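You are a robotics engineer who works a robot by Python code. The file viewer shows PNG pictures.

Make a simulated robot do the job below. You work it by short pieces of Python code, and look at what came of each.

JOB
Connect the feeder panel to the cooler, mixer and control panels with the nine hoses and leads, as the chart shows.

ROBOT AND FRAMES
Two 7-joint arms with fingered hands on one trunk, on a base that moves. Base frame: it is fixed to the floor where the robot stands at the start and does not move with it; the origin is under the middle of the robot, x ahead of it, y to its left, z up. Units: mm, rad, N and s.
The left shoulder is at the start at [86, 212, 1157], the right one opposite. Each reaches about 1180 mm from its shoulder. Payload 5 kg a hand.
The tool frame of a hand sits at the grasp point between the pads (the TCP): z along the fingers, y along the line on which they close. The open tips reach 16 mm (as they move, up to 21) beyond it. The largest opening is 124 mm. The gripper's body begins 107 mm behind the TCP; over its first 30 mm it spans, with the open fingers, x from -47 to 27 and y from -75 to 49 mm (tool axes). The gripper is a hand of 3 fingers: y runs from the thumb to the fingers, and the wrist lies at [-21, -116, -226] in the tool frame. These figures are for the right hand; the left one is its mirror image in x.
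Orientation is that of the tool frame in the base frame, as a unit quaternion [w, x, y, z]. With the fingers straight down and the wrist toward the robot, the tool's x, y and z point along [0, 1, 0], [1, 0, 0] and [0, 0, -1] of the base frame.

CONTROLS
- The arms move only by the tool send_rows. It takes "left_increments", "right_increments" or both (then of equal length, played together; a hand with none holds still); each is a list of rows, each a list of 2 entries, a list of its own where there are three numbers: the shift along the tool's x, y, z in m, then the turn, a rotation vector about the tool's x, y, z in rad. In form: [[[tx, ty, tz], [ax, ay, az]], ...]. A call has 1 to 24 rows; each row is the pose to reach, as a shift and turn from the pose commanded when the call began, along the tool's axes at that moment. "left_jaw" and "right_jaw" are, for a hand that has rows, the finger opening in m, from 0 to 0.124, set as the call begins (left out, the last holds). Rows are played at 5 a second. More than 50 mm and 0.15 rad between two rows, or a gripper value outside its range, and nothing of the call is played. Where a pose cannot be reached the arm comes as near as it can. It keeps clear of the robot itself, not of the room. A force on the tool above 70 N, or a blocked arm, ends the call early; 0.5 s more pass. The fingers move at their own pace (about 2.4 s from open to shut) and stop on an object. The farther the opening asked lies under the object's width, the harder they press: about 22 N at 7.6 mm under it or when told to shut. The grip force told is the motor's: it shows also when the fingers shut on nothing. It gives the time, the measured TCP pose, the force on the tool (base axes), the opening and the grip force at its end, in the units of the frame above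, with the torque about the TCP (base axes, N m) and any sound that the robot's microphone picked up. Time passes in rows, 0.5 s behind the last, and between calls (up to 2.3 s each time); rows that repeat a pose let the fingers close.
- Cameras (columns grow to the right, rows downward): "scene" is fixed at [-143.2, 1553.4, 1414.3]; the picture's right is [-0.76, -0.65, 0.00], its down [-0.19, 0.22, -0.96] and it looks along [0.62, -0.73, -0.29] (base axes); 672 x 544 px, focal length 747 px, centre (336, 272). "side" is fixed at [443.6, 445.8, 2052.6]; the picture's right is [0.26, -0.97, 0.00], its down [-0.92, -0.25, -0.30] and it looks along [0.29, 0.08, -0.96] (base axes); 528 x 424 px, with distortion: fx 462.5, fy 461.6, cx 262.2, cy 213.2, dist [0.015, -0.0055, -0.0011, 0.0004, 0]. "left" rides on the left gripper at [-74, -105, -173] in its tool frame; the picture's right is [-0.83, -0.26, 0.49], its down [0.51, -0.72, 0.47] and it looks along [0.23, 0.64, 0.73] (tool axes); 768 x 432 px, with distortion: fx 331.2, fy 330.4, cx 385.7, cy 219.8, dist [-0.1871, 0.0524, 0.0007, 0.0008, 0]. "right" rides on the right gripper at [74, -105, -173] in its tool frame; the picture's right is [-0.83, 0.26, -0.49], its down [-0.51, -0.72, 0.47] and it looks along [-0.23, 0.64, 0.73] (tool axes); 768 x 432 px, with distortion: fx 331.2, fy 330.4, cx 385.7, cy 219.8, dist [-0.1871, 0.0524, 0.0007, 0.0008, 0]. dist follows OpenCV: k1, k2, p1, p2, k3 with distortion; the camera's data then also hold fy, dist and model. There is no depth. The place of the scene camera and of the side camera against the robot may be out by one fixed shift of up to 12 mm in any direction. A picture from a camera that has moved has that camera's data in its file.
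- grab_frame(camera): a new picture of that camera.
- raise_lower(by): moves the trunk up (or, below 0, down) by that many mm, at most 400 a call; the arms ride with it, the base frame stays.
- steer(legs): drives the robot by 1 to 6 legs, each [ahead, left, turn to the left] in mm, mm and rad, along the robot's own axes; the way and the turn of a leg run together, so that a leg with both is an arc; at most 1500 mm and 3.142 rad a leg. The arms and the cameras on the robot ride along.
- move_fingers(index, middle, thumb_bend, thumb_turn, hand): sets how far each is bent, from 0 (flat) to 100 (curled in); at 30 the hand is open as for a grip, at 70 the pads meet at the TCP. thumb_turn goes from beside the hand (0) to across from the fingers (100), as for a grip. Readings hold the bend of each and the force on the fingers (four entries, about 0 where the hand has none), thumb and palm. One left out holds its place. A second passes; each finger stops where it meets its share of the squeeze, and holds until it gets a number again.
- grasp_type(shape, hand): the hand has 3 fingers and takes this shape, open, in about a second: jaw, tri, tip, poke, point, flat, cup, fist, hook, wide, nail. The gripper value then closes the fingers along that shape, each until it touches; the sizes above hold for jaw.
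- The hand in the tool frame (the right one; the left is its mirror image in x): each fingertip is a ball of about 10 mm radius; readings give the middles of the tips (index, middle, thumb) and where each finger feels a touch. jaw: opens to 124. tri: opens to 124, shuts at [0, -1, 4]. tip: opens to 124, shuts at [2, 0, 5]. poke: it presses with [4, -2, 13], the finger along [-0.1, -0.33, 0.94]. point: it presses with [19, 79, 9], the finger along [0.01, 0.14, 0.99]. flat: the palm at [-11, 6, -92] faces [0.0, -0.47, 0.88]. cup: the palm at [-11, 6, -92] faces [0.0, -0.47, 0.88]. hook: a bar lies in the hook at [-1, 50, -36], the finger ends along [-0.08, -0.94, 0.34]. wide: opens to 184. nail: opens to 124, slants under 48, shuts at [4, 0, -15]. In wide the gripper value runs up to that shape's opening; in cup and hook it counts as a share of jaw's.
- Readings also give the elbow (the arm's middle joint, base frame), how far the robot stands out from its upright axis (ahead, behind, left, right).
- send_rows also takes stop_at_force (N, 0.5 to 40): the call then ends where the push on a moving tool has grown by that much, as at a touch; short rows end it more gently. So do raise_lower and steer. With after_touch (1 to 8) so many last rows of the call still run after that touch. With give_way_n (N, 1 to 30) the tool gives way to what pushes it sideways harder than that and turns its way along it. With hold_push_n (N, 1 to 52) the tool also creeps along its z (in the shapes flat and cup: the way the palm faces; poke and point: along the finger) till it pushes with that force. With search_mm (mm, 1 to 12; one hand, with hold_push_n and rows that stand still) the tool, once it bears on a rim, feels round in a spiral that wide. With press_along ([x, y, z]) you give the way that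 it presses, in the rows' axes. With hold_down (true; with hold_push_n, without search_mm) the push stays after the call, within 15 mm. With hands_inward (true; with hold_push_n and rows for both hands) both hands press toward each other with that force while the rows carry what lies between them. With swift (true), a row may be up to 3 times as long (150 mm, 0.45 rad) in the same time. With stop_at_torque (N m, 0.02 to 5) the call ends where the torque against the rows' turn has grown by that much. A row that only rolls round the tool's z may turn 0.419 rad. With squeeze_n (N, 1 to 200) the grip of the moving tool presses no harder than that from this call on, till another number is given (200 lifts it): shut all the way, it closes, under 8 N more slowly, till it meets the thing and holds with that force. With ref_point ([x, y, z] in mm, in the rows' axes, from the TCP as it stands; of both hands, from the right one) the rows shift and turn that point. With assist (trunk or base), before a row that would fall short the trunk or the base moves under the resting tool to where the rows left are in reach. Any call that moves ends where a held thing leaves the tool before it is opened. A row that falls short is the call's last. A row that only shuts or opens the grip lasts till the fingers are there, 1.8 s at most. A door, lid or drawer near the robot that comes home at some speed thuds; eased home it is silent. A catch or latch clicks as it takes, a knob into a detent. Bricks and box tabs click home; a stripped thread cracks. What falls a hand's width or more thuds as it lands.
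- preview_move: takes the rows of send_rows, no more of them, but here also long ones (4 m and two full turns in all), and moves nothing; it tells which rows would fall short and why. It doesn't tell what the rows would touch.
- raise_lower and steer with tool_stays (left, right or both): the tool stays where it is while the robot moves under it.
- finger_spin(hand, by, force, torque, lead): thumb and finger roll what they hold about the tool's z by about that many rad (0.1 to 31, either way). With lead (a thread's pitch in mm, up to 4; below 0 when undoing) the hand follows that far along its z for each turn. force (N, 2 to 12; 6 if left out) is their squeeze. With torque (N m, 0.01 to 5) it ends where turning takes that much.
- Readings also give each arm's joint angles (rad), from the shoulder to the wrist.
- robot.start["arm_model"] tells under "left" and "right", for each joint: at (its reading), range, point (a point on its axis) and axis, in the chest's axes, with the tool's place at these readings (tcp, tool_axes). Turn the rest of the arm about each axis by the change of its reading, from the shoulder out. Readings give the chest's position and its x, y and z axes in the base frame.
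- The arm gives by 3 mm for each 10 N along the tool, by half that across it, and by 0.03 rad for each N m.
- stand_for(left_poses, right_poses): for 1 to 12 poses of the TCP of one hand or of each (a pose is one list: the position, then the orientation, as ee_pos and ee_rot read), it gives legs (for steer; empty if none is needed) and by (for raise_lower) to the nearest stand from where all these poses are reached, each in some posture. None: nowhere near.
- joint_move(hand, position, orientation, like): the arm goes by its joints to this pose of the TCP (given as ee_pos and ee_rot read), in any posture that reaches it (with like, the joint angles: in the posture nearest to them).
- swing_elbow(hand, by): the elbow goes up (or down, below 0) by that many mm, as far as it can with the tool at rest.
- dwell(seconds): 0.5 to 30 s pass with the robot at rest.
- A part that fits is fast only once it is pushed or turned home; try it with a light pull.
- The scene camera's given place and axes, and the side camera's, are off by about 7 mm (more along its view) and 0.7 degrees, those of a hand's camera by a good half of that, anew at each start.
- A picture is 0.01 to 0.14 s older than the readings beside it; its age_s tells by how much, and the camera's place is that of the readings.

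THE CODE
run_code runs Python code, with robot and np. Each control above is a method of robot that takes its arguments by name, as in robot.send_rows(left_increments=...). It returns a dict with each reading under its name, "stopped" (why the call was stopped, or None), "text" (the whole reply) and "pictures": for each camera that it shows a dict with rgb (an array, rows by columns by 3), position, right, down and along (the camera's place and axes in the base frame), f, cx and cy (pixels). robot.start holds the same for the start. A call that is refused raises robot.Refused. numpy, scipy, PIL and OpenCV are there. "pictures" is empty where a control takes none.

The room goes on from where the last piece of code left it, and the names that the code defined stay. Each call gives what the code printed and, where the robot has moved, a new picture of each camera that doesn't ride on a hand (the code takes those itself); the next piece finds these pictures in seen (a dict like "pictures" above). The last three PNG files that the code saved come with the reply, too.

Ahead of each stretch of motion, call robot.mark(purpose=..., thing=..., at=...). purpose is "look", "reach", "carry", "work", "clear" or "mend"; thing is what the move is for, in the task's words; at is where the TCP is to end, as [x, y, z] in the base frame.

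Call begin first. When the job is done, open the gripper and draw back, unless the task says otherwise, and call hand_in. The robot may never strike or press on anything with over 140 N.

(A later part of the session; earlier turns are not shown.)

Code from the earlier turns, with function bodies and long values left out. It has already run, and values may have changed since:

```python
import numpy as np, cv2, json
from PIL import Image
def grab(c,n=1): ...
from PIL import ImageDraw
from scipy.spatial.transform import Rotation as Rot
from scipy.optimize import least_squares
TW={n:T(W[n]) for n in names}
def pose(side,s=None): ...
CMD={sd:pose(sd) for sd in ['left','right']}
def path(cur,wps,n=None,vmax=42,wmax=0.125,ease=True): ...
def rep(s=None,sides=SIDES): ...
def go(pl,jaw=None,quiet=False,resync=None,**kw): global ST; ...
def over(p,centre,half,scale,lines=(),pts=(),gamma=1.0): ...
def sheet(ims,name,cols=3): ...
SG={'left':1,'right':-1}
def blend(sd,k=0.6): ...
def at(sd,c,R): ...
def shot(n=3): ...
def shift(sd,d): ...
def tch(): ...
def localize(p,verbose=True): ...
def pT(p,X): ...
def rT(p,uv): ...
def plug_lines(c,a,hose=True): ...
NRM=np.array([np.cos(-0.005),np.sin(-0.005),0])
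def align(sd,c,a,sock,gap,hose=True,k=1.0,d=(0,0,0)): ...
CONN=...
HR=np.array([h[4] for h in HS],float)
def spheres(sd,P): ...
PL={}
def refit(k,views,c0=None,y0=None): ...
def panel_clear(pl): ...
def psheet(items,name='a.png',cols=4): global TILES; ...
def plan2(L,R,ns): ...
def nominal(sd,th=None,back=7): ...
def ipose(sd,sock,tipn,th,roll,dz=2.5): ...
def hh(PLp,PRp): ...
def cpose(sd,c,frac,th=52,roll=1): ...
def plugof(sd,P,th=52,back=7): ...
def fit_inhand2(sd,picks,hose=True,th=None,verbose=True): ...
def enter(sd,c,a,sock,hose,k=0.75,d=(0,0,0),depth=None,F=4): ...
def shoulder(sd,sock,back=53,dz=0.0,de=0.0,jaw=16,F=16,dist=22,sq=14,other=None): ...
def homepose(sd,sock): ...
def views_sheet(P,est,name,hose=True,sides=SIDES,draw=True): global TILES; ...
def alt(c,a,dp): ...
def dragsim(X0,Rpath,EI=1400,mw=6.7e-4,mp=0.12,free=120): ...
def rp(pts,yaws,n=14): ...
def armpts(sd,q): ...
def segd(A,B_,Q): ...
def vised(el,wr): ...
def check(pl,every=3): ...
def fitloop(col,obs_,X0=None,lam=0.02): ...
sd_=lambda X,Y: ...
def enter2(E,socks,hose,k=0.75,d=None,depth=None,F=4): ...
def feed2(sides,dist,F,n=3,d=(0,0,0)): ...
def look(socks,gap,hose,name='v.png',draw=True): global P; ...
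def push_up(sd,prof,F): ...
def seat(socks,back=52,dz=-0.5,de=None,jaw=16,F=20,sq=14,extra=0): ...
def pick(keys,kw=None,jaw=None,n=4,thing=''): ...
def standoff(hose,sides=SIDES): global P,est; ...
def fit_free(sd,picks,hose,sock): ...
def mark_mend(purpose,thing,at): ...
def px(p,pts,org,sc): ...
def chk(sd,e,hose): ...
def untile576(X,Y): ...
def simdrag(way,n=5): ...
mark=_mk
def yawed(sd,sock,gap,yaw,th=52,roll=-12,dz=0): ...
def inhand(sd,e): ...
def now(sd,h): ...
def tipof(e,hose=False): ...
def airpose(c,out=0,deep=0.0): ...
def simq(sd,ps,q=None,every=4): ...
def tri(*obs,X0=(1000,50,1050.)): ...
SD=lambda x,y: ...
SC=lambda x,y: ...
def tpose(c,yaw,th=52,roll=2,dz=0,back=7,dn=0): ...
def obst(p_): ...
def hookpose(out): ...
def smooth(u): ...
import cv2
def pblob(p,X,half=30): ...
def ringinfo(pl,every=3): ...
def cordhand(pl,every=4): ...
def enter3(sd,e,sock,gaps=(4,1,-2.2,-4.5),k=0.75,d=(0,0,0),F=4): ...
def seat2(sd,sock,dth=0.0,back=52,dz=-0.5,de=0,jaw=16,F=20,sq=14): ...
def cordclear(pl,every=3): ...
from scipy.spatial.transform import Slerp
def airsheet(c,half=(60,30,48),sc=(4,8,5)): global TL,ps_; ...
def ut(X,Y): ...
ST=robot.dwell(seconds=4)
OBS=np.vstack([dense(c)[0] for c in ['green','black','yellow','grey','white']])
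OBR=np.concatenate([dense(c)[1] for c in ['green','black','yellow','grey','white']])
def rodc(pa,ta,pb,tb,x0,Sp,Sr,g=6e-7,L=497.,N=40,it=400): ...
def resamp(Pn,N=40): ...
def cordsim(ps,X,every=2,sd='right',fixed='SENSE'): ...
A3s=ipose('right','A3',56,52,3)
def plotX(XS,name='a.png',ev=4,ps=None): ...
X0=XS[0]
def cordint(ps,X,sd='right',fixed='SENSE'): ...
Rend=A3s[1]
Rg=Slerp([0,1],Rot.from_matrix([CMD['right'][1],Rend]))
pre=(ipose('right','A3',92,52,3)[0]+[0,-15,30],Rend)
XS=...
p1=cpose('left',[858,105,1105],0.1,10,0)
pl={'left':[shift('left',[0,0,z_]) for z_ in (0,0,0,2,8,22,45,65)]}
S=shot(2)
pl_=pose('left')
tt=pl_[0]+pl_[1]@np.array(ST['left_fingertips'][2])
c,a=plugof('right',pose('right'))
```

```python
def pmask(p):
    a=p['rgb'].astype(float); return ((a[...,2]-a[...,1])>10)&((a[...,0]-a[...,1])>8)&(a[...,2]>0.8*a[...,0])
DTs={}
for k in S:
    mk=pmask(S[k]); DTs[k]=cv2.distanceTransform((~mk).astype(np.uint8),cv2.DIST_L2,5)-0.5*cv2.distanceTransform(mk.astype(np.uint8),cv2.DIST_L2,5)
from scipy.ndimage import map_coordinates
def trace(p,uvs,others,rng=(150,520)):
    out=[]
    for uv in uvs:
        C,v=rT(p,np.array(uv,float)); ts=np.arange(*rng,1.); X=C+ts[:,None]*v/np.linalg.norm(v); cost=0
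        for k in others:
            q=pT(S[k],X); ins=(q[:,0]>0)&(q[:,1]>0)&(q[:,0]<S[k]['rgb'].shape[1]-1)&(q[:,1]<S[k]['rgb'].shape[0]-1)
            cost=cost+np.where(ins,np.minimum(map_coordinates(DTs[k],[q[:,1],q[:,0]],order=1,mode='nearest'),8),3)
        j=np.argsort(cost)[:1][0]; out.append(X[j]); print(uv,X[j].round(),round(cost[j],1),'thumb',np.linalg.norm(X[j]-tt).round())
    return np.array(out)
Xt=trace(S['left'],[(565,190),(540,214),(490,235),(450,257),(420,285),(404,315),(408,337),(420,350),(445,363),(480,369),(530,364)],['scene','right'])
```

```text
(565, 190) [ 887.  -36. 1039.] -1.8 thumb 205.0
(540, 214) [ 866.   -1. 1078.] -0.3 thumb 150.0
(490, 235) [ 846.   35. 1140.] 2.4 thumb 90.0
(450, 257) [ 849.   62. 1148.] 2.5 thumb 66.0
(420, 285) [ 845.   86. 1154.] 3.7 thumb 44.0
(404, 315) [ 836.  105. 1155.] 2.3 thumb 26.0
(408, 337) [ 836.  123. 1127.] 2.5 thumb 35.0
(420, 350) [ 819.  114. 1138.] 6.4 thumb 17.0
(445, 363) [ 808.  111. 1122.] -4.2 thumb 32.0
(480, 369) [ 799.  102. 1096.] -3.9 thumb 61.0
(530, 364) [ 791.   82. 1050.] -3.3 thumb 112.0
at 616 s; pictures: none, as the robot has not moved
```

```python
Xm=resamp([TW['SENSE']-NRM*40,[940,-70,1005],[887,-36,1039],[866,-1,1078],[850,40,1130],[845,86,1154],[832,116,1145],[808,111,1122],[799,102,1096],[791,82,1050],[787,65,990]])
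import functools
_rodc=rodc
for g_ in (2.0e-7,3.5e-7):
    rodc=functools.partial(_rodc,g=g_)
    for name,W_,ns in [('via',[cpose('right',[780,115,1040],0.1,18,0),cpose('right',[850,240,1080],0.72,50,0),pre,A3s],[11,10,4,3]),
                       ('via hi',[cpose('right',[775,120,1085],0.05,25,0),cpose('right',[840,240,1110],0.7,55,0),pre,A3s],[11,10,5,3])]:
        pl=plan2(None,W_,ns); print(name,g_); XS=cordint(pl['right'],Xm); print(XS[0][20].round())
plotX(XS,ev=3); rodc=_rodc
```

```text
right max step 34.9 0.146
via 2e-07
int [-76. -51.] dn [-6, -11, -11, -12, -12, -12, -17, -28, -34, -39, -46, 10, 6, 5] y [-3, -4, -3, 0, 0, -1, -1, -6, -5, -5, -21, -26, -25, -26] near 1
[ 789.  -77. 1124.]
right max step 33.9 0.152
via hi 2e-07
int [ 44. -60.] dn [0, -12, -13, -11, -12, -5, 28, 38, 29, 23, 20, 14, 8, 5, 4] y [-5, -2, 1, 5, 8, 16, 13, -9, -27, -29, -28, -28, -25, -26, -26] near 6
[ 808.  -51. 1146.]
right max step 34.9 0.146
via 3.5e-07
int [-70. -49.] dn [-13, -11, -11, -12, -10, -10, -16, -27, -33, -39, -47, 15, 10, 8] y [2, -3, -1, 1, 0, -1, -1, -5, -4, -4, -20, -26, -26, -27] near 1
[ 779.  -97. 1109.]
right max step 33.9 0.152
via hi 3.5e-07
int [-209.  -76.] dn [-11, -14, -28, -26, -25, -25, -29, -34, -42, -45, -47, -50, -51, -52, -52] y [0, 0, -3, -9, -9, -3, -3, -9, -21, -21, -20, -21, -24, -25, -26] near 1
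[ 789.  -87. 1120.]
at 616 s; pictures: a.png
```

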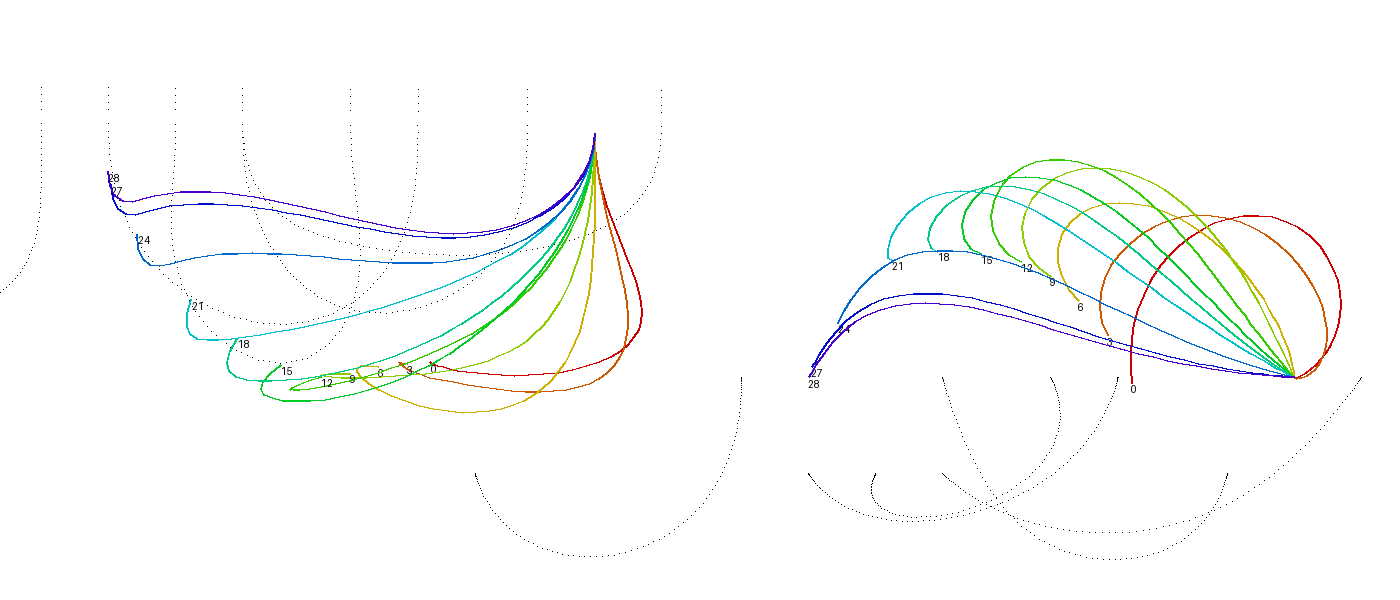

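```python
def frame_ad(a,dn,th=52):
    a=np.array(a,float); a/=np.linalg.norm(a); dn=np.array(dn,float); dn-=a*(a@dn); dn/=np.linalg.norm(dn); t=np.radians(th)
    x=-np.cos(t)*a+np.sin(t)*dn; z=np.sin(t)*a+np.cos(t)*dn; return np.array([x,np.cross(z,x),z]).T
print(np.abs(frame_ad([0,0,-1],[0.649,0.76,0])-airpose([0,0,0])[1]).max())
def cordint2(ps,X,g,th=40):
    global rodc,plugof
    out=[];Ms=[];near=[]
    for i,p_ in enumerate(ps):
        c,a=plugof('right',p_,th); Sp=np.vstack([spheres('right',p_),OBS]); Sr=np.r_[HR,OBR]
        for _ in range(1): X=_rodc(TW['SENSE']-NRM*40,-NRM,c-25*a,-a,X,Sp,Sr,g=g,it=500)
        e=X[-2]-X[-1]; e/=np.linalg.norm(e); k=(e+a)*2/(497/40)*1400; R_=p_[1]; dnv=np.cross(R_[:,1],a)
        Ms.append((round(k@dnv),round(k@R_[:,1]))); near.append(round((np.linalg.norm(X[3:-3,None]-Sp[None,:len(HR)],axis=2)-HR).min())); out.append(X)
    Ms=np.array(Ms); print('int',(Ms.sum(0)*0.2).round(),'dn',Ms[::2,0].tolist(),'y',Ms[::2,1].tolist(),'near',near[::2]); return out
A3s=ipose('right','A3',56,40,3); Rend=A3s[1]; pre=(ipose('right','A3',90,40,3)[0]+[0,-12,28],Rend)
cands={'side':([at('right',[790,190,1050],frame_ad([-0.25,0.5,-0.8],[0.9,0.3,0],40)),at('right',[820,280,1070],frame_ad([0.35,0.85,-0.35],[0.5,-0.3,-0.8],40)),pre,A3s],[6,9,10,3]),
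       'side2':([at('right',[790,200,1050],frame_ad([0,0.35,-0.9],[0.9,0.4,0],40)),at('right',[830,280,1070],frame_ad([0.55,0.6,-0.55],[0.2,-0.1,-0.8],40)),pre,A3s],[6,10,8,3]),
       'via':([cpose('right',[785,105,1020],-0.15,25,0),cpose('right',[840,235,1080],0.6,42,0),pre,A3s],[9,10,6,3])}
for name,(W_,ns) in cands.items():
    print('==',name); pl=plan2(None,W_,ns); print(simq('right',pl['right'],every=0)); panel_clear(pl)
    for g_ in (3e-7,6e-7): XS=cordint2(pl['right'],Xm,g_)
```

```text
5.8622604088620633e-05
== side
right max step 34.4 0.711
(array([ 1.444,  0.408, -1.612,  1.321,  1.269, -0.431, -0.77 ]), np.float64(0.6445257999804812), 144)
{'right': {'panel': 40.7, 'table': 119.6, 'post': 348}}
int [-45.  13.] dn [2, -15, -15, -14, -8, 1, 8, 11, 6, -6, -55, -49, 8, 7] y [-3, 2, 6, 10, 15, 15, 12, 10, 17, 23, 5, -19, -26, -26] near [49, 28, 30, 30, 39, 46, 48, 48, 47, 33, 8, 2, 44, 44]
int [-21.  34.] dn [-3, -24, -21, -15, -3, 9, 16, 19, 12, -5, -57, 4, 15, 11] y [7, 9, 15, 24, 27, 24, 17, 14, 23, 31, -4, -45, -28, -28] near [47, 6, 6, 20, 36, 46, 47, 48, 46, 28, 10, 39, 44, 44]
== side2
right max step 36.6 0.958
(array([ 1.452,  0.408, -1.626,  1.321,  1.274, -0.423, -0.764]), np.float64(1.5691272332733637), 140)
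{'right': {'panel': 40.7, 'table': 121.1, 'post': 300}}
int [-12.   8.] dn [4, -15, -15, -12, -5, 6, 14, 18, 17, 5, -59, 6, 8, 6] y [-5, 4, 9, 13, 17, 15, 8, 0, 4, 23, 2, -34, -26, -27] near [48, 27, 26, 30, 42, 47, 49, 49, 49, 44, 9, 42, 44, 44]
int [-8. 26.] dn [-5, -22, -21, -18, -4, 12, 23, 27, 26, 9, -61, 12, 13, 9] y [-1, 7, 15, 22, 28, 24, 12, 2, 7, 30, -8, -36, -28, -28] near [49, 6, 6, 15, 34, 45, 47, 49, 48, 43, 6, 42, 44, 44]
== via
right max step 26.2 0.18
(array([ 1.83 ,  0.26 , -2.293,  1.321,  0.672, -0.017,  0.36 ]), np.float64(2.1032656602246052e-15), 231)
{'right': {'panel': 40.7, 'table': 111.7, 'post': 348}}
int [ 48. -67.] dn [3, -11, -10, -9, 1, 6, 15, 37, 29, 24, 17, 11, 8, 7] y [-5, -3, -3, 1, 3, 8, 11, -9, -25, -28, -29, -27, -26, -27] near [48, 22, 19, 28, 49, 48, 47, 46, 43, 43, 43, 44, 44, 44]
int [ 73. -69.] dn [4, -13, -12, -10, 0, 11, 18, 41, 38, 33, 26, 19, 15, 10] y [1, -3, -1, -1, 0, 4, 7, -10, -21, -26, -29, -29, -28, -28] near [49, 6, 6, 10, 49, 49, 48, 46, 44, 43, 43, 44, 44, 44]
at 616 s; pictures: none, as the robot has not moved
```

```python
blend('right',0.6)
A3s=ipose('right','A3',58,38,3); Rend=A3s[1]; pre=(ipose('right','A3',90,38,3)[0]+[0,-12,28],Rend)
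W_=[cpose('right',[785,105,1020],-0.15,22,0),cpose('right',[835,225,1078],0.58,39,0),pre,A3s]
plr=plan2(None,W_,[10,11,6,3])['right']
Lp=path(CMD['left'],[cpose('left',[835,165,1215],0.1,10,0),cpose('left',[770,400,1190],0.05,15,0),cpose('left',[735,560,1100],0,20,0)],14)
n1=8; R1=[CMD['right']]*n1+plr; L1=Lp+[Lp[-1]]*(len(R1)-len(Lp))
pl={'left':L1,'right':R1}; print(len(R1),check(pl),[hh(a,b) for a,b in list(zip(L1,R1))[::3]]); panel_clear(pl)
print(max(np.linalg.norm(a[0]-b[0]) for a,b in zip([CMD['left']]+Lp,Lp)))
```

```text
right max step 28.7 0.154
rows 38 hand-hand 123 vise 204 {'left': ('elbow lowest', [357.0, 867.0, 1336.0], [1.51, 1.1, -1.53, 2.13, 0.72, -1.44, 0.96]), 'right': ('elbow lowest', [393.0, -350.0, 1261.0], [1.87, 0.23, -2.36, 1.31, 0.82, 0.03, 0.29])} 
38 True [(123, 'tIP', 'cam'), (161, 'tIP', 'cam'), (218, 'cam', 'cam'), (228, 'cam', 'cam'), (223, 'cam', 'cam'), (191, 'cam', 'wrist'), (168, 'cam', 'cam'), (153, 'cam', 'cam'), (156, 'cam', 'cam'), (158, 'cam', 'wrist'), (170, 'cam', 'wrist'), (178, 'iMCP', 'iMCP'), (189, 'iprox', 'iMCP')]
{'left': {'panel': 98.2, 'table': 240.3, 'post': 235}, 'right': {'panel': 41.7, 'table': 104.8, 'post': 348}}
42.53313091241644
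at 616 s; pictures: none, as the robot has not moved
```

```python
plr=plan2(None,W_,[11,11,6,3])['right']; n1=7
R1=[CMD['right']]*n1+plr; L1=Lp+[Lp[-1]]*(len(R1)-len(Lp)); assert check({'left':L1,'right':R1})
mark('carry','purple lead plug to FEEDER A3',A3s[0])
r=go({'left':L1[:17],'right':R1[:17]}); tch()
sheet([Image.fromarray(grab('left')['rgb']),Image.fromarray(grab('right')['rgb'])],'c.png',1)
```

```text
right max step 28.7 0.146
rows 38 hand-hand 123 vise 204 {'left': ('elbow lowest', [357.0, 867.0, 1336.0], [1.51, 1.1, -1.53, 2.13, 0.72, -1.44, 0.96]), 'right': ('elbow lowest', [393.0, -350.0, 1261.0], [1.87, 0.23, -2.36, 1.31, 0.82, 0.03, 0.29])} 
t 620.0 stopped: None
  > left joints allow a turn about the tool's z of: [4.014, -1.92]
  > right joints allow a turn about the tool's z of: [1.745, -4.189]
  > stops so far: 2
left p [ 732.9  568.3 1090.6] err [-3.6 -0.7  3.3] [ 0.006  0.002 -0.002] F [-0.   0.1 -0.3] M [-0.    0.04 -0.01] gap 70.6 grip 0.1
    tips [[-0.1, 44.5, 3.6], [13.9, -5.5, -56.6], [0.8, -47.0, 2.2]] ff [0.0, 0.0, 0.0, 0.0, 0.1, 0.0] elbow [ 359.  869. 1338.] q [ 1.52  1.1  -1.52  2.13  0.72 -1.45  0.96]
right p [ 785.1   90.  1003.4] err [ 0.9 -0.3  1.1] [ 0.001 -0.    -0.002] F [ 0.2 -0.3 -0.1] M [-0.02  0.02  0.  ] gap 8.8 grip 14.2
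    tips [[6.2, 13.3, -14.8], [-13.5, -2.9, -71.4], [3.5, -17.1, -16.9]] ff [11.3, 0.0, 0.0, 0.0, 11.2, 0.1] elbow [ 540. -209. 1360.] q [ 1.68  0.61 -1.89  1.86  0.82 -1.62  1.54]
touch None [[3.9, 6.5, -12.9], None, [4.7, -9.1, -15.6]]
at 620 s; pictures: scene, side, c.png
```

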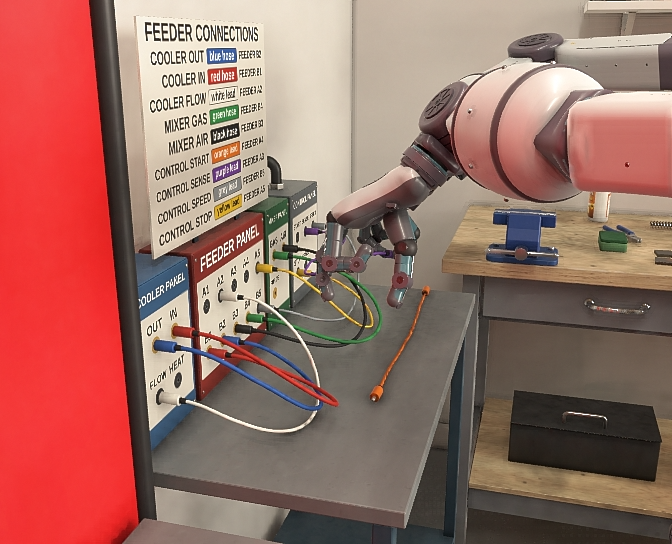

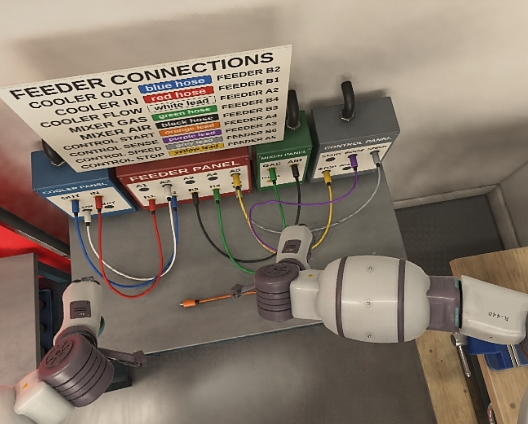

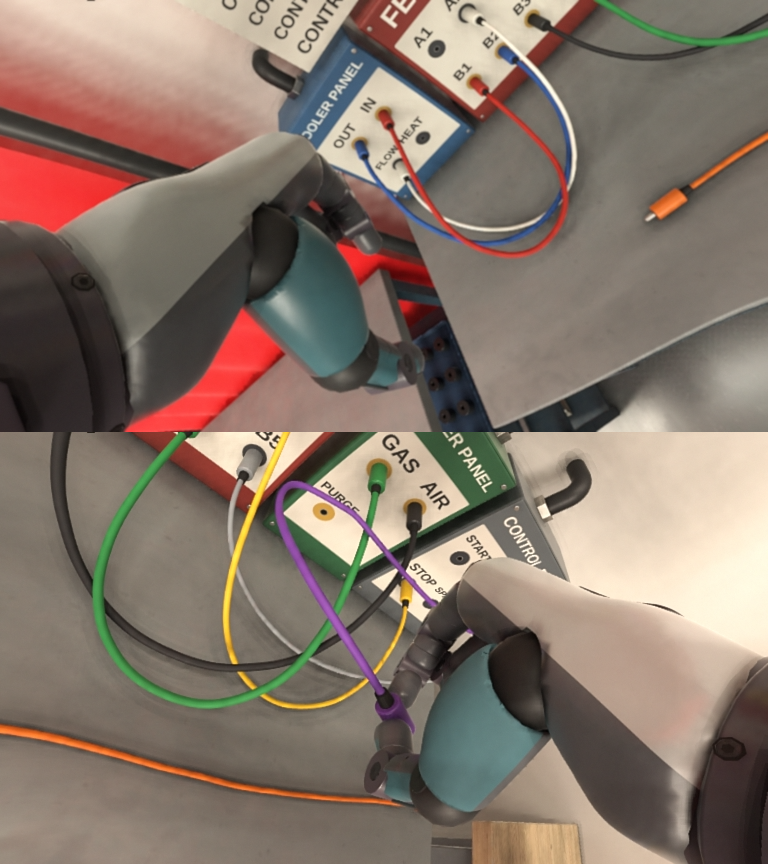

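```python
r=go({'right':R1[17:]}); tch()
global_=None
P={c:grab(c,2) for c in ['right','scene','side','left']}
for c_ in P: localize(P[c_])
est={'right':nominal('right',np.radians(38))}; print(est)
views_sheet(P,est,'v.png',hose=False,sides=['right'],draw=False)
sheet([Image.fromarray(P['left']['rgb']),Image.fromarray(P['right']['rgb'])],'c.png',1)
```

```text
t 624.6 stopped: None
  > right joints allow a turn about the tool's z of: [4.014, -4.712]
  > stops so far: 2
right p [972.7 334.6 993.9] err [ 0.7  1.3 -1.2] [0.003 0.01  0.001] F [-0.1 -0.9  0.2] M [-0.03  0.05  0.06] gap 9.6 grip 14.1
    tips [[6.2, 13.3, -14.8], [-13.5, -2.9, -71.4], [3.0, -16.9, -16.0]] ff [11.6, 0.1, 0.0, 0.1, 12.0, 0.0] elbow [ 597.  -43. 1441.] q [ 1.87  0.22 -2.38  1.3   0.84  0.05  0.3 ]
touch None [[3.1, 5.0, -11.7], None, [4.5, -9.6, -15.4]]
right ['HEAT'] shift [ 0.2 -0.1  0. ] [-0.001  0.     0.   ] res 0.01
scene ['HEAT', 'A1', 'A3'] shift [-0. -0. -0.] [-0.  0.  0.] res 0.11
side ['HEAT', 'A1', 'A3', 'A4', 'START', 'SPARE'] shift [-0.1 -0.   0.1] [-0.  0. -0.] res 0.21
left ['HEAT', 'A1'] shift [ 0.   0.2 -0.1] [-0.001 -0.    -0.001] res 0.05
{'right': (array([ 967.232,  332.756, 1000.594]), array([ 1.   ,  0.001, -0.01 ]))}
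at 627 s; pictures: scene, side, v.png, c.png
```

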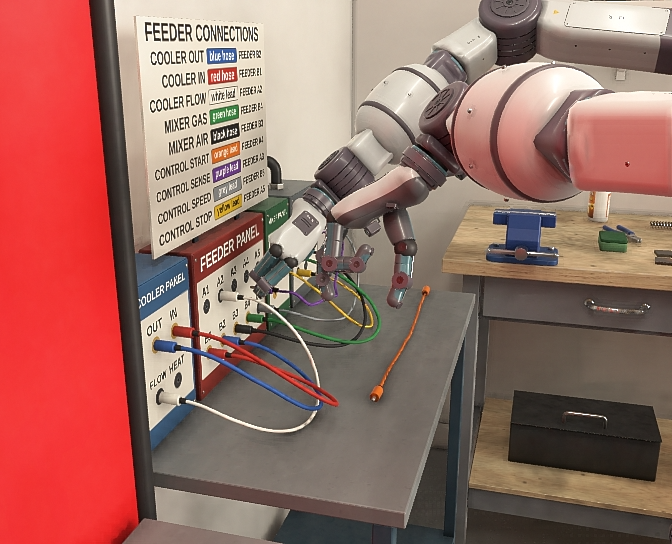

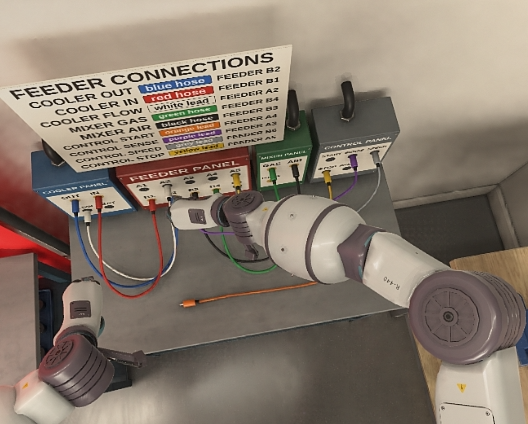

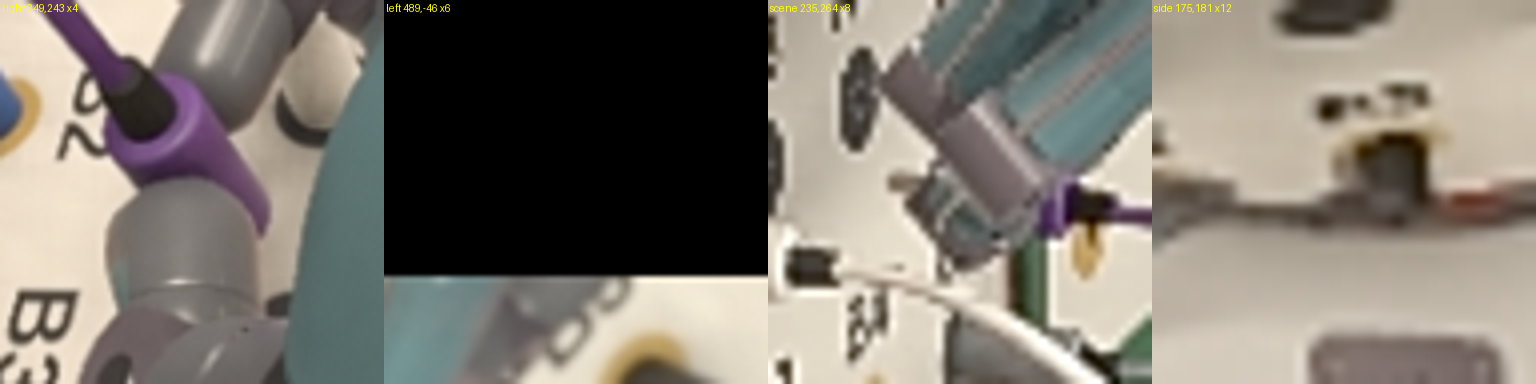

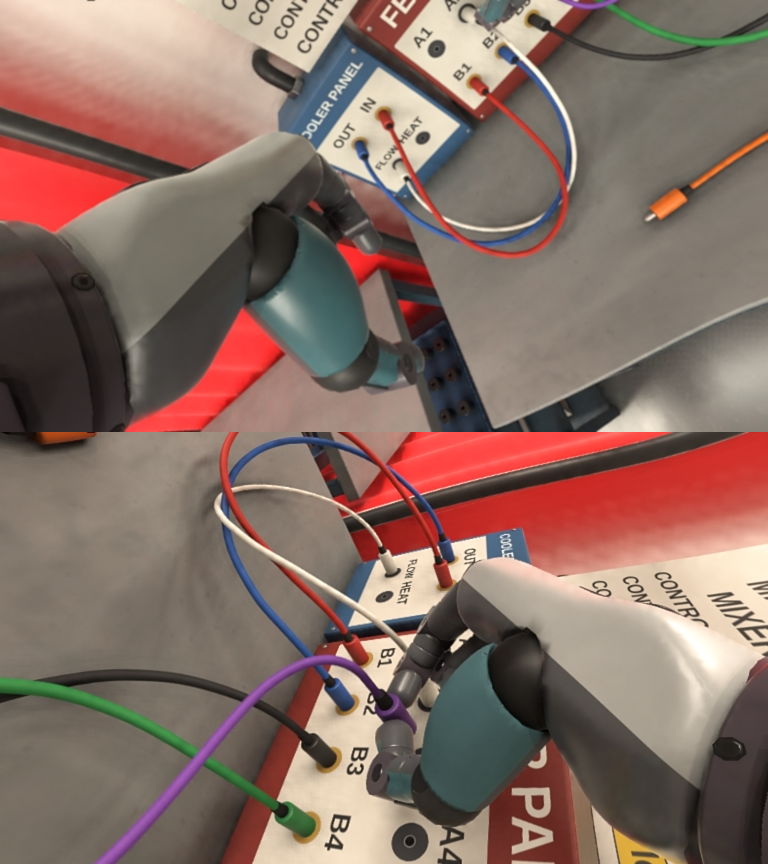

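```python
e=fit_inhand2('right',[('rear',153,121),('sr',127,82),('tip',890,181),('rear',1062,209),('sr',1110,208)],False,th=np.radians(32))
print(tipof(e)-TW['A3'])
L_=plug_lines(*e,False)
sheet([over(P['right'],e[0],48,7,L_,gamma=0.7),over(P['scene'],e[0],24,14,L_,gamma=0.75)],'a.png',2)
```

```text
right hand shift [ 0.3 -0.2  0.1] c [ 962.2  330.7 1001.3] yaw,pitch [-4.   0.1] tip [ 989.6  328.8 1001.3] res [-1.3  0.4 -1.  -1.7 -1.8  0.2  0.7 -2.3 -1.2 -0.2 -1.9 -1.3  0.4 -1.1 -0.9]
[-27.883  -2.395  -0.456]
at 627 s; pictures: a.png
```

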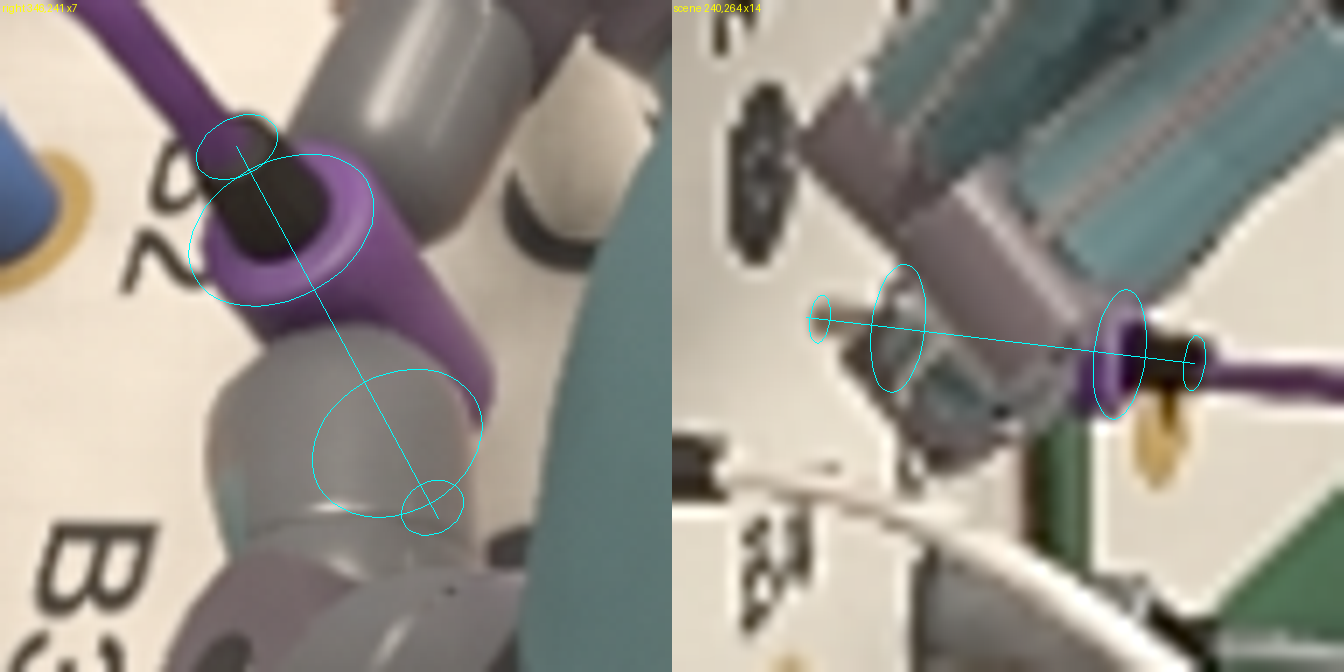

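```python
p=P['right']; box=(355,245,425,315); sc=12
img=(255*(p['rgb']/255.)**0.7).astype(np.uint8); im=Image.fromarray(img).crop(box).resize((70*sc,70*sc),Image.BICUBIC); d=ImageDraw.Draw(im)
for x in range(0,70*sc,100): d.line([(x,0),(x,8)],fill='yellow'); d.line([(0,x),(8,x)],fill='yellow')
p2=P['scene']; im2=Image.fromarray((255*(p2['rgb']/255.)**0.8).astype(np.uint8)).crop((245,270,287,305)).resize((840,700),Image.BICUBIC)
sheet([im,im2],'a.png',2)
```

```text
at 627 s; pictures: a.png
```

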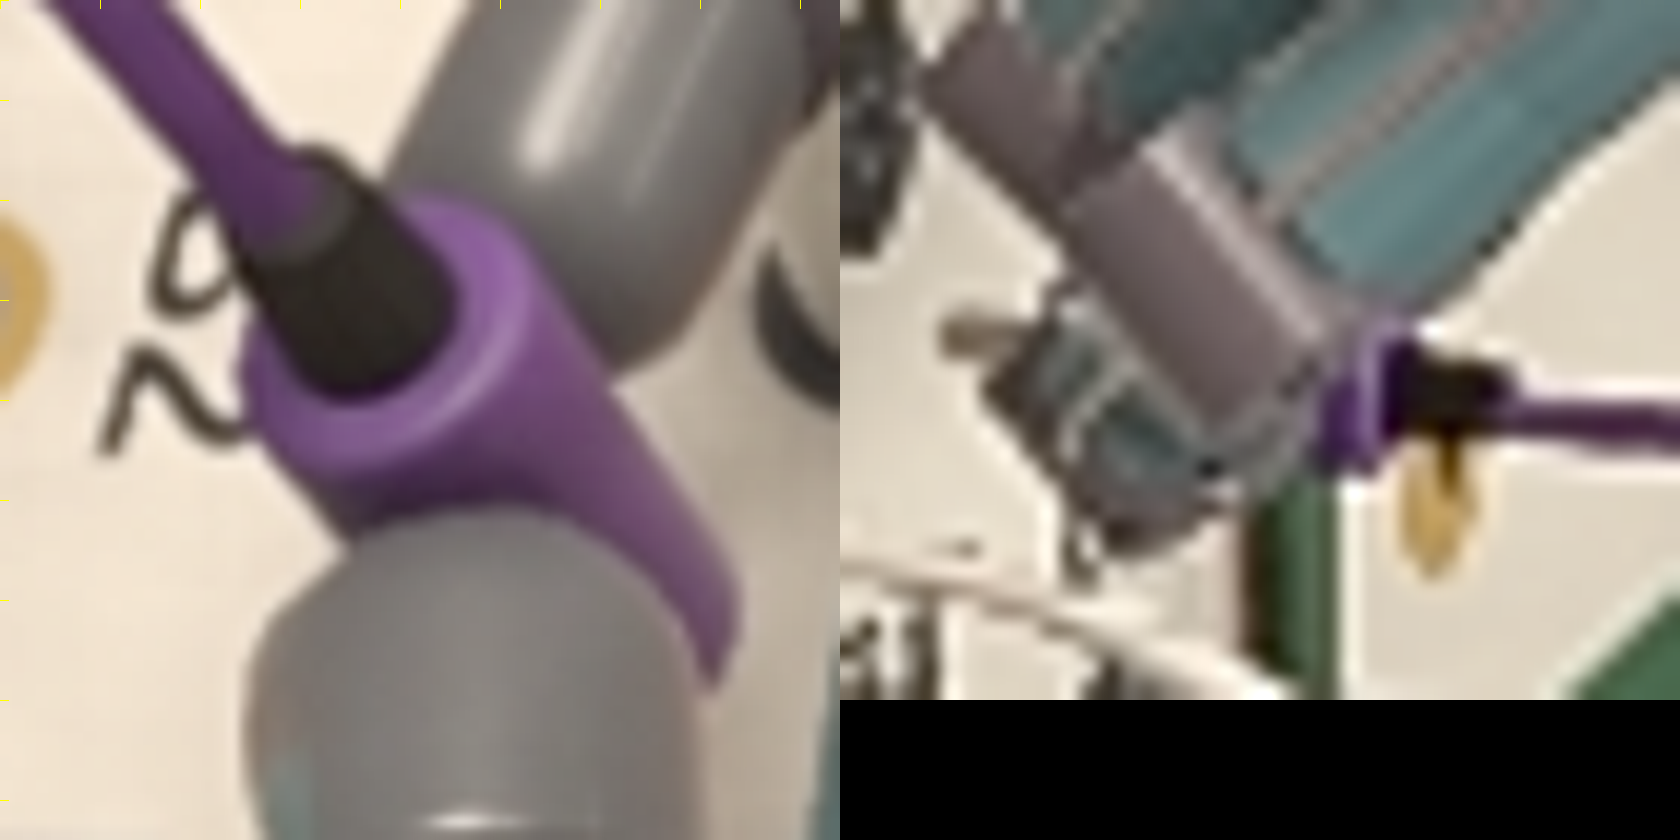

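```python
def sdf_body(X,c,a,R,f,hl=15):
    d=X-c; s=d@a; r=np.linalg.norm(d-s[...,None]*a,axis=-1); q=np.stack([r-(R-f),np.abs(s)-(hl-f)],-1)
    return np.linalg.norm(np.maximum(q,0),axis=-1)+np.minimum(q.max(-1),0)-f
def silfit(sd,edge,base,pts,th,R0=7.8,f0=1.5,sR=0.2,sf=0.4,sy=0.8,show=True):
    p=P[sd]; c0,a0=nominal(sd,np.radians(th)); pin=c0-7*a0
    rays=[rT(p,np.array(u)) for u in edge]; rb=[rT(p,np.array(u)) for u in base]
    ax=lambda x:np.array([np.cos(x[3])*np.cos(x[4]),np.sin(x[3])*np.cos(x[4]),np.sin(x[4])])
    off={'tip':27.5,'front':15,'rear':-15,'sr':-25}
    def res(x):
        c=c0+x[:3]; a=ax(x); r=[]
        for C,v in rays:
            v=v/np.linalg.norm(v); t0=(c-C)@v; X=C+(t0+np.arange(-22,22,0.1))[:,None]*v; r.append(sdf_body(X,c,a,x[5],x[6]).min()/0.2)
        for C,v in rb:
            X=C+v*((c-15*a-C)@a)/(v@a); r.append((np.linalg.norm(X-(c-15*a))-x[7])/0.25)
        for k,p_,uv,s in pts: r+=list((pT(p_,c+a*off[k])-uv)/s)
        s_=(pin-c)@a; q=c+s_*a-pin
        return np.r_[r,q[1]/sy,q[2]/2.0,(x[5]-R0)/sR,(x[6]-f0)/sf,(x[7]-5)/1]
    s=least_squares(res,[-3,0,0,0,0,R0,f0,5],x_scale=[1,1,1,.03,.03,.2,.3,.3],diff_step=None); x=s.x; c=c0+x[:3]; a=ax(x)
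    cov=np.linalg.inv(s.jac.T@s.jac); sig=np.sqrt(np.diag(cov))
    if show: print('c',c.round(1),'yaw,pitch',np.degrees(x[3:5]).round(1),'±',np.degrees(sig[3:5]).round(1),'R,f,rb',x[5:].round(2),'tip',(c+27.5*a).round(1),'\n  res',s.fun.round(1))
    return c,a
u=lambda X,Y:(X/12+355-0.5,Y/12+245-0.5)
edge=[u(*q) for q in [(238,370),(245,420),(270,462),(310,505),(345,543),(435,187),(480,200),(515,230),(560,295),(612,382),(670,468),(725,555),(742,605),(735,650),(715,690)]]
base=[u(*q) for q in [(350,402),(290,370),(456,300),(420,365)]]
pts=[('tip',P['scene'],np.array([249.6,286.35]),0.45),('rear',P['scene'],np.array([271.75,289.25]),0.45),('sr',P['scene'],np.array([277.75,289.9]),0.45),('sr',P['right'],np.array(u(288,205)),0.9)]
for f0 in (1.0,1.5,2.0): e2_=silfit('right',edge,base,pts,35,f0=f0)
print(TW['A3'])
```

```text
c [ 960.9  332.7 1002.3] yaw,pitch [1.1 2.8] ± [0.7 0.4] R,f,rb [7.8  0.92 4.57] tip [ 988.4  333.3 1003.6] 
  res [-1.9 -0.1  1.2  0.  -1.   0.8  0.6  0.3  0.6 -0.4 -0.1 -0.6  0.2  0.2  0.3  1.3  0.4 -1.1 -0.7 -1.8 -1.3  0.6 -0.9 -0.5 -0.8 -0.4 -1.3 -0.   0.8 -0.  -0.2
 -0.4]
c [ 960.9  332.7 1002.3] yaw,pitch [0.8 3. ] ± [0.7 0.4] R,f,rb [7.82 1.17 4.61] tip [ 988.4  333.1 1003.7] 
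  res [-1.7 -0.   1.2 -0.1 -1.1  1.1  0.7  0.2  0.5 -0.5 -0.2 -0.7  0.3  0.3  0.4  1.4  0.3 -1.2 -0.5 -1.8 -1.5  0.6 -0.9 -0.5 -0.7 -0.5 -1.5 -0.1  0.8  0.1 -0.8
 -0.4]
c [ 960.9  332.7 1002.3] yaw,pitch [0.7 3.1] ± [0.7 0.4] R,f,rb [7.84 1.38 4.64] tip [ 988.4  333.  1003.8] 
  res [-1.4 -0.   1.1 -0.2 -1.2  1.4  0.9  0.1  0.4 -0.7 -0.4 -0.8  0.3  0.4  0.5  1.4  0.2 -1.2 -0.4 -1.7 -1.6  0.6 -0.9 -0.5 -0.6 -0.5 -1.6 -0.1  0.8  0.2 -1.5
 -0.4]
[1017.474  331.184 1001.775]
at 627 s; pictures: none, as the robot has not moved
```

```python
e=silfit('right',edge,base,pts,35,f0=1.2,show=False)
ps=[align('right',e[0],e[1],'A3',g_,False,0.75) for g_ in [16,4,-4.5,-9]]; panel_clear({'right':ps}); assert check({'right':ps})
mark('work','purple lead plug into FEEDER A3',ps[-1][0])
h=inhand('right',e)
ok=enter3('right',e,'A3',gaps=(19,11,5,1,-2.2,-4.5)); print(ok, tipof(now('right',h))-TW['A3'])
look({'right':'A3'},-4.5,False)
```

```text
{'right': {'panel': 1.9, 'table': 143.9, 'post': 349, 'white': (-1, 'iDIP', 22)}}
rows 4 hand-hand 204 vise 489 {'right': ('elbow lowest', [598.0, 13.0, 1450.0], [1.9, 0.09, -2.57, 1.14, 0.89, 0.21, 0.45])} 
t 629.2 stopped: None
  > right joints allow a turn about the tool's z of: [4.014, 0.0]
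  > stops so far: 2
right p [1006.6  333.6  993.9] err [1.3 2.1 0.1] [0.001 0.004 0.   ] F [-1.4  1.7 -1.2] M [-0.    0.01  0.07] gap 9.5 grip 13.9
    tips [[6.2, 13.3, -14.8], [-13.5, -2.9, -71.4], [4.2, -16.8, -16.5]] ff [12.8, 0.0, 0.0, 0.0, 12.3, 0.1] elbow [ 598.    1. 1443.] q [ 1.89  0.12 -2.51  1.16  0.74  0.18  0.55]
right planned 33.3 went 33.9 touch [[2.5, 5.7, -11.2], None, [4.8, -8.5, -14.0]]
True [5.063 0.79  1.398]
at 629 s; pictures: scene, side, v.png
```

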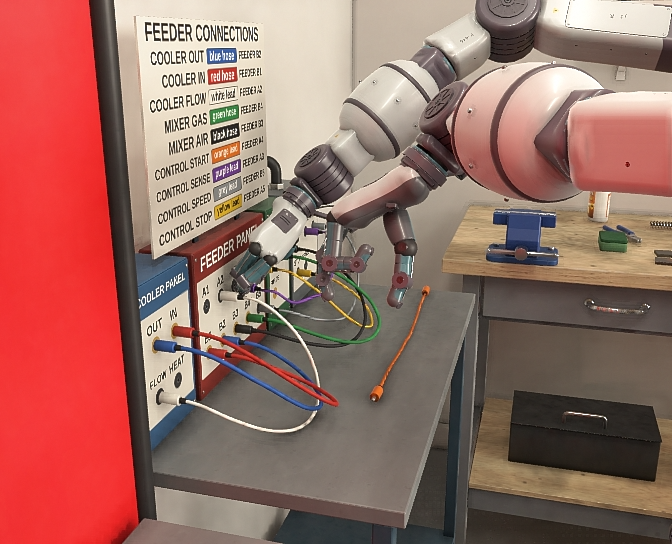

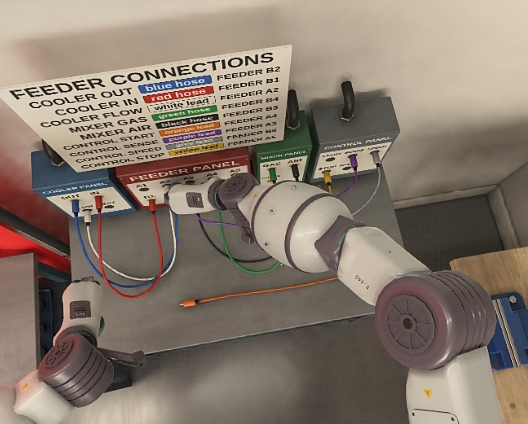

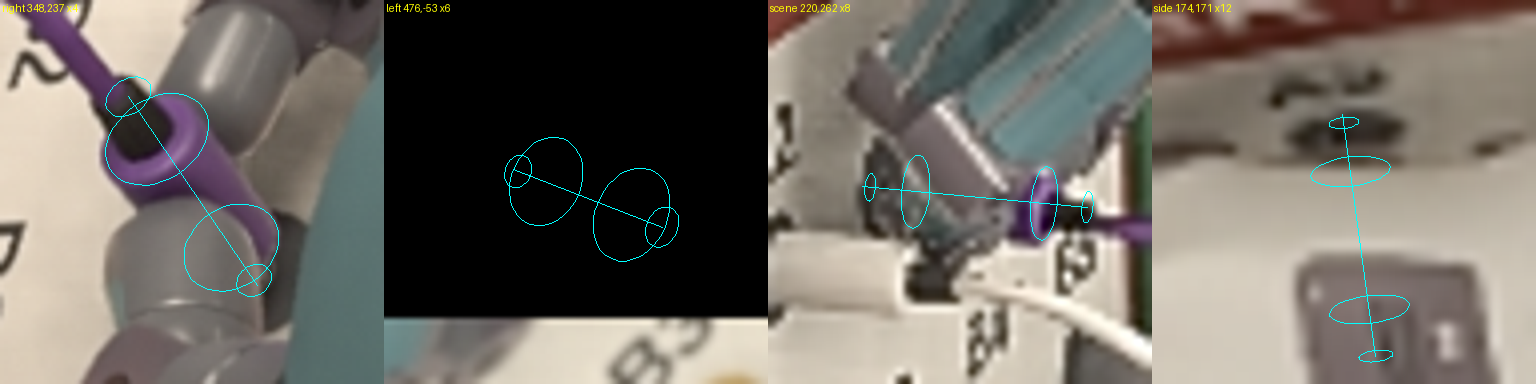

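```python
r=feed2(['right'],5.5,8,d=(0,0.5,0.0))
look({'right':'A3'},-9,False)
```

```text
t 630.4 stopped: None
  > right joints allow a turn about the tool's z of: [4.014, -4.712]
  > stops so far: 2
right p [1008.3  333.5  994. ] err [-2.5  1.5  0.2] [0.    0.004 0.002] F [-4.6  2.1 -0.7] M [-0.07 -0.05 -0.01] gap 9.7 grip 13.8
    tips [[6.2, 13.3, -14.8], [-13.5, -2.9, -71.4], [4.7, -16.8, -17.2]] ff [13.1, 0.0, 0.0, 0.0, 12.2, 0.0] elbow [ 598.    0. 1439.] q [ 1.87  0.12 -2.49  1.14  0.62  0.18  0.65]
right moved [ 1.7 -0.1  0.1] touch [[4.7, 5.7, -12.9], None, [3.8, -8.9, -14.3]]
[]
at 631 s; pictures: scene, side, v.png
```

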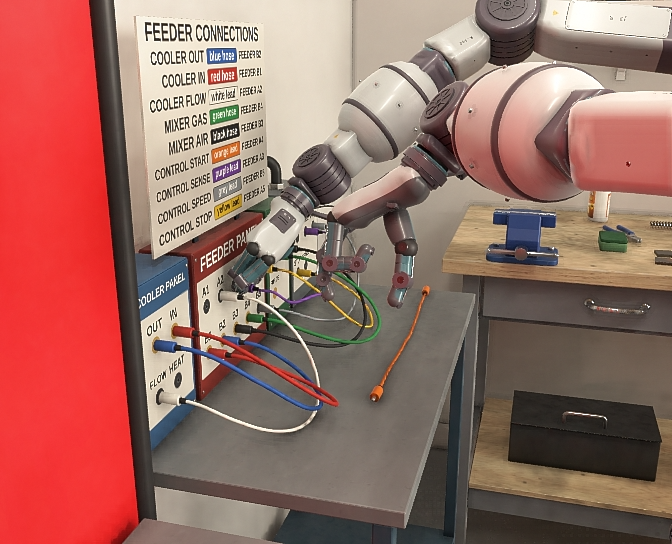

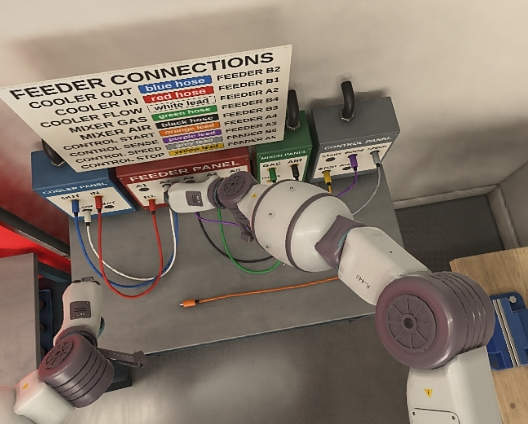

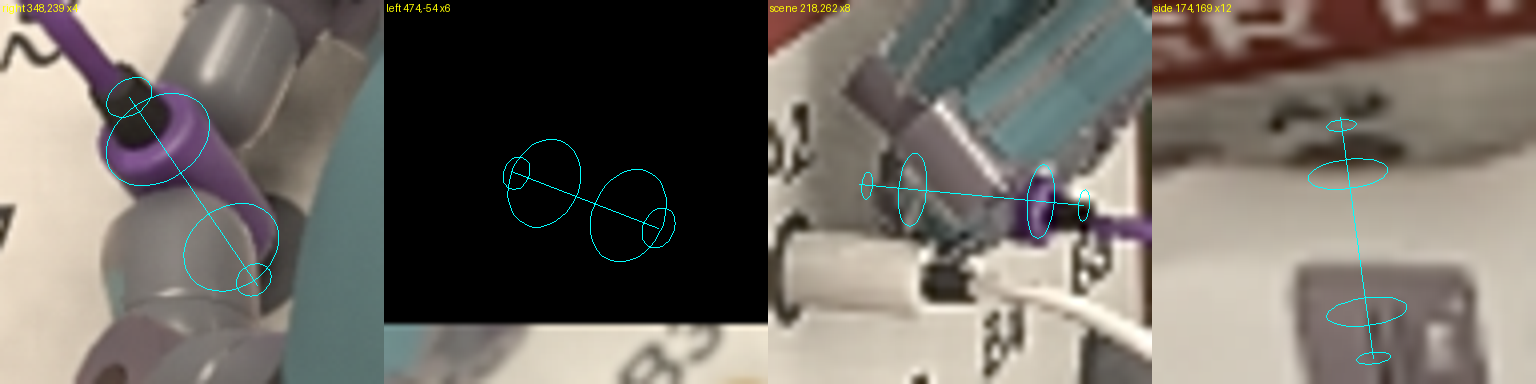

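```python
blend('right',0.6)
ok=seat2('right','A3',dth=-0.2,de=0.3); print(ok)
look({'right':'A3'},-12.5,False)
```

```text
right pinch [ 996.1  331.7 1003.7] shift [-30.6   0.3  -2.4]
rows 4 hand-hand 199 vise 391 {'right': ('elbow lowest', [585.0, -97.0, 1363.0], [1.69, 0.35, -2.08, 1.36, 0.4, -0.17, 0.36])} 
{'right': {'panel': 3.8, 'table': 141.7, 'post': 347, 'white': (0, 'iDIP', 22)}}
[ 968.7  330.7 1001.2] [ 0.73  0.02 -0.68]
t 635.8 stopped: stopped in row 7 (right hand): the force on the tool changed by as much as was asked; the commanded pose now lies on the row's line, as far along as the tool got
  > right joints allow a turn about the tool's z of: [4.014, -0.349]
  > heard: snap
  > stops so far: 2
  > stopped in row 7 (right hand): the force on the tool changed by as much as was asked; the commanded pose now lies on the row's line, as far along as the tool got
right p [991.3 334.7 998.5] err [-12.    1.7   0.3] [-0.001 -0.001 -0.   ] F [-5.1 -1.4  0.5] M [ 0.01  0.03 -0.03] gap 0.0 grip 13.6
    tips [[7.3, 7.4, -13.6], [-12.9, -3.0, -70.8], [3.2, -11.8, -17.2]] ff [0.0, 0.0, 0.0, 0.0, 0.0, 0.0] elbow [ 589.  -87. 1373.] q [ 1.71  0.32 -2.11  1.33  0.41 -0.14  0.39]
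right ['heard: snap'] [8.7 2.4 4.3]
True
at 636 s; pictures: scene, side, v.png
```

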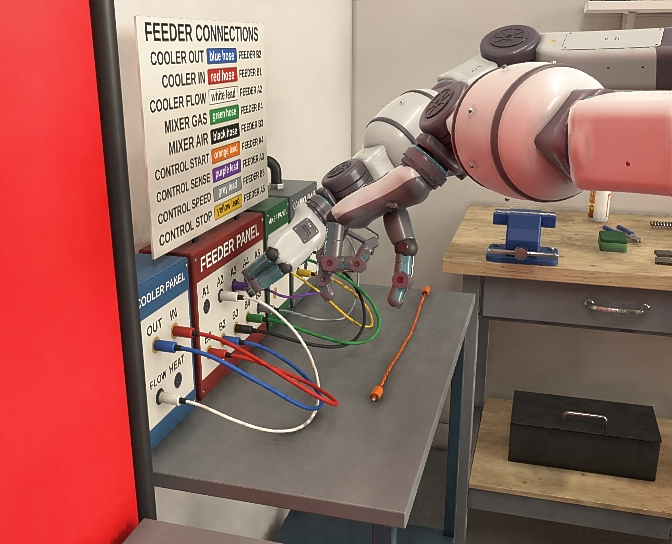

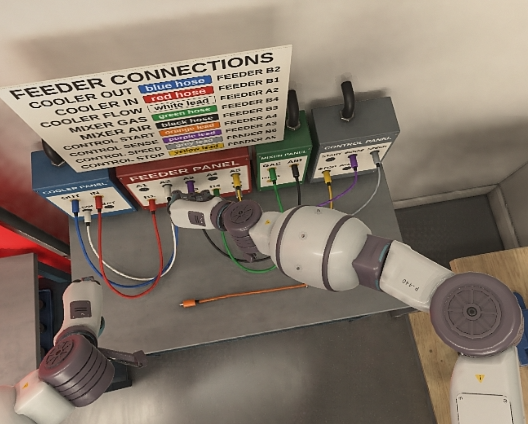

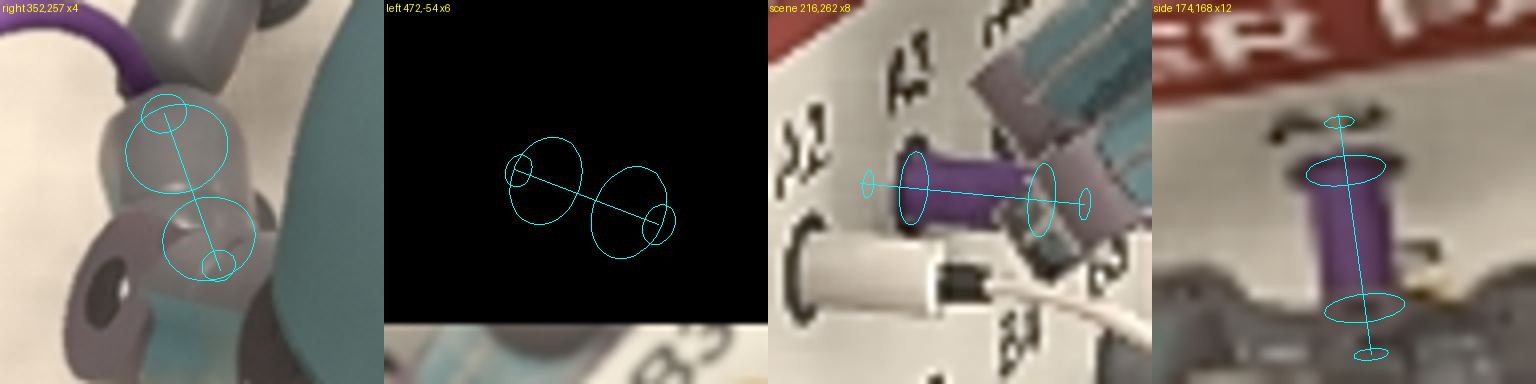

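```python
print(CONN); print({k:(v[0].round(1),round(np.degrees(v[1]),1)) for k,v in PL.items() if 'orange' in k})
refit('orangeL',[P['left'],P['side'],P['scene']])
refit('orangeR',[P['scene']])
psheet([(P['left'],'orangeL'),(P['side'],'orangeL'),(P['scene'],'orangeL'),(P['scene'],'orangeR')],'a.png',4)
```

```text
{'blue': ('OUT', 'B2'), 'red': ('IN', 'B1'), 'white': ('FLOW', 'A2'), 'green': ('B4', 'GAS'), 'black': ('B3', 'AIR'), 'orange': ('A4', 'START'), 'purple': ('A3', 'SENSE'), 'grey': ('B5', 'SPEED'), 'yellow': ('A5', 'STOP')}
{'orangeR': (array([931.9, -60.6, 858. ]), np.float64(-94.9)), 'orangeL': (array([746.9, 388.4, 858. ]), np.float64(86.7))}
orangeL [746.5 389.7 858. ] 88.6
orangeR [907.9 -43.1 858. ] -55.9
at 636 s; pictures: a.png
```

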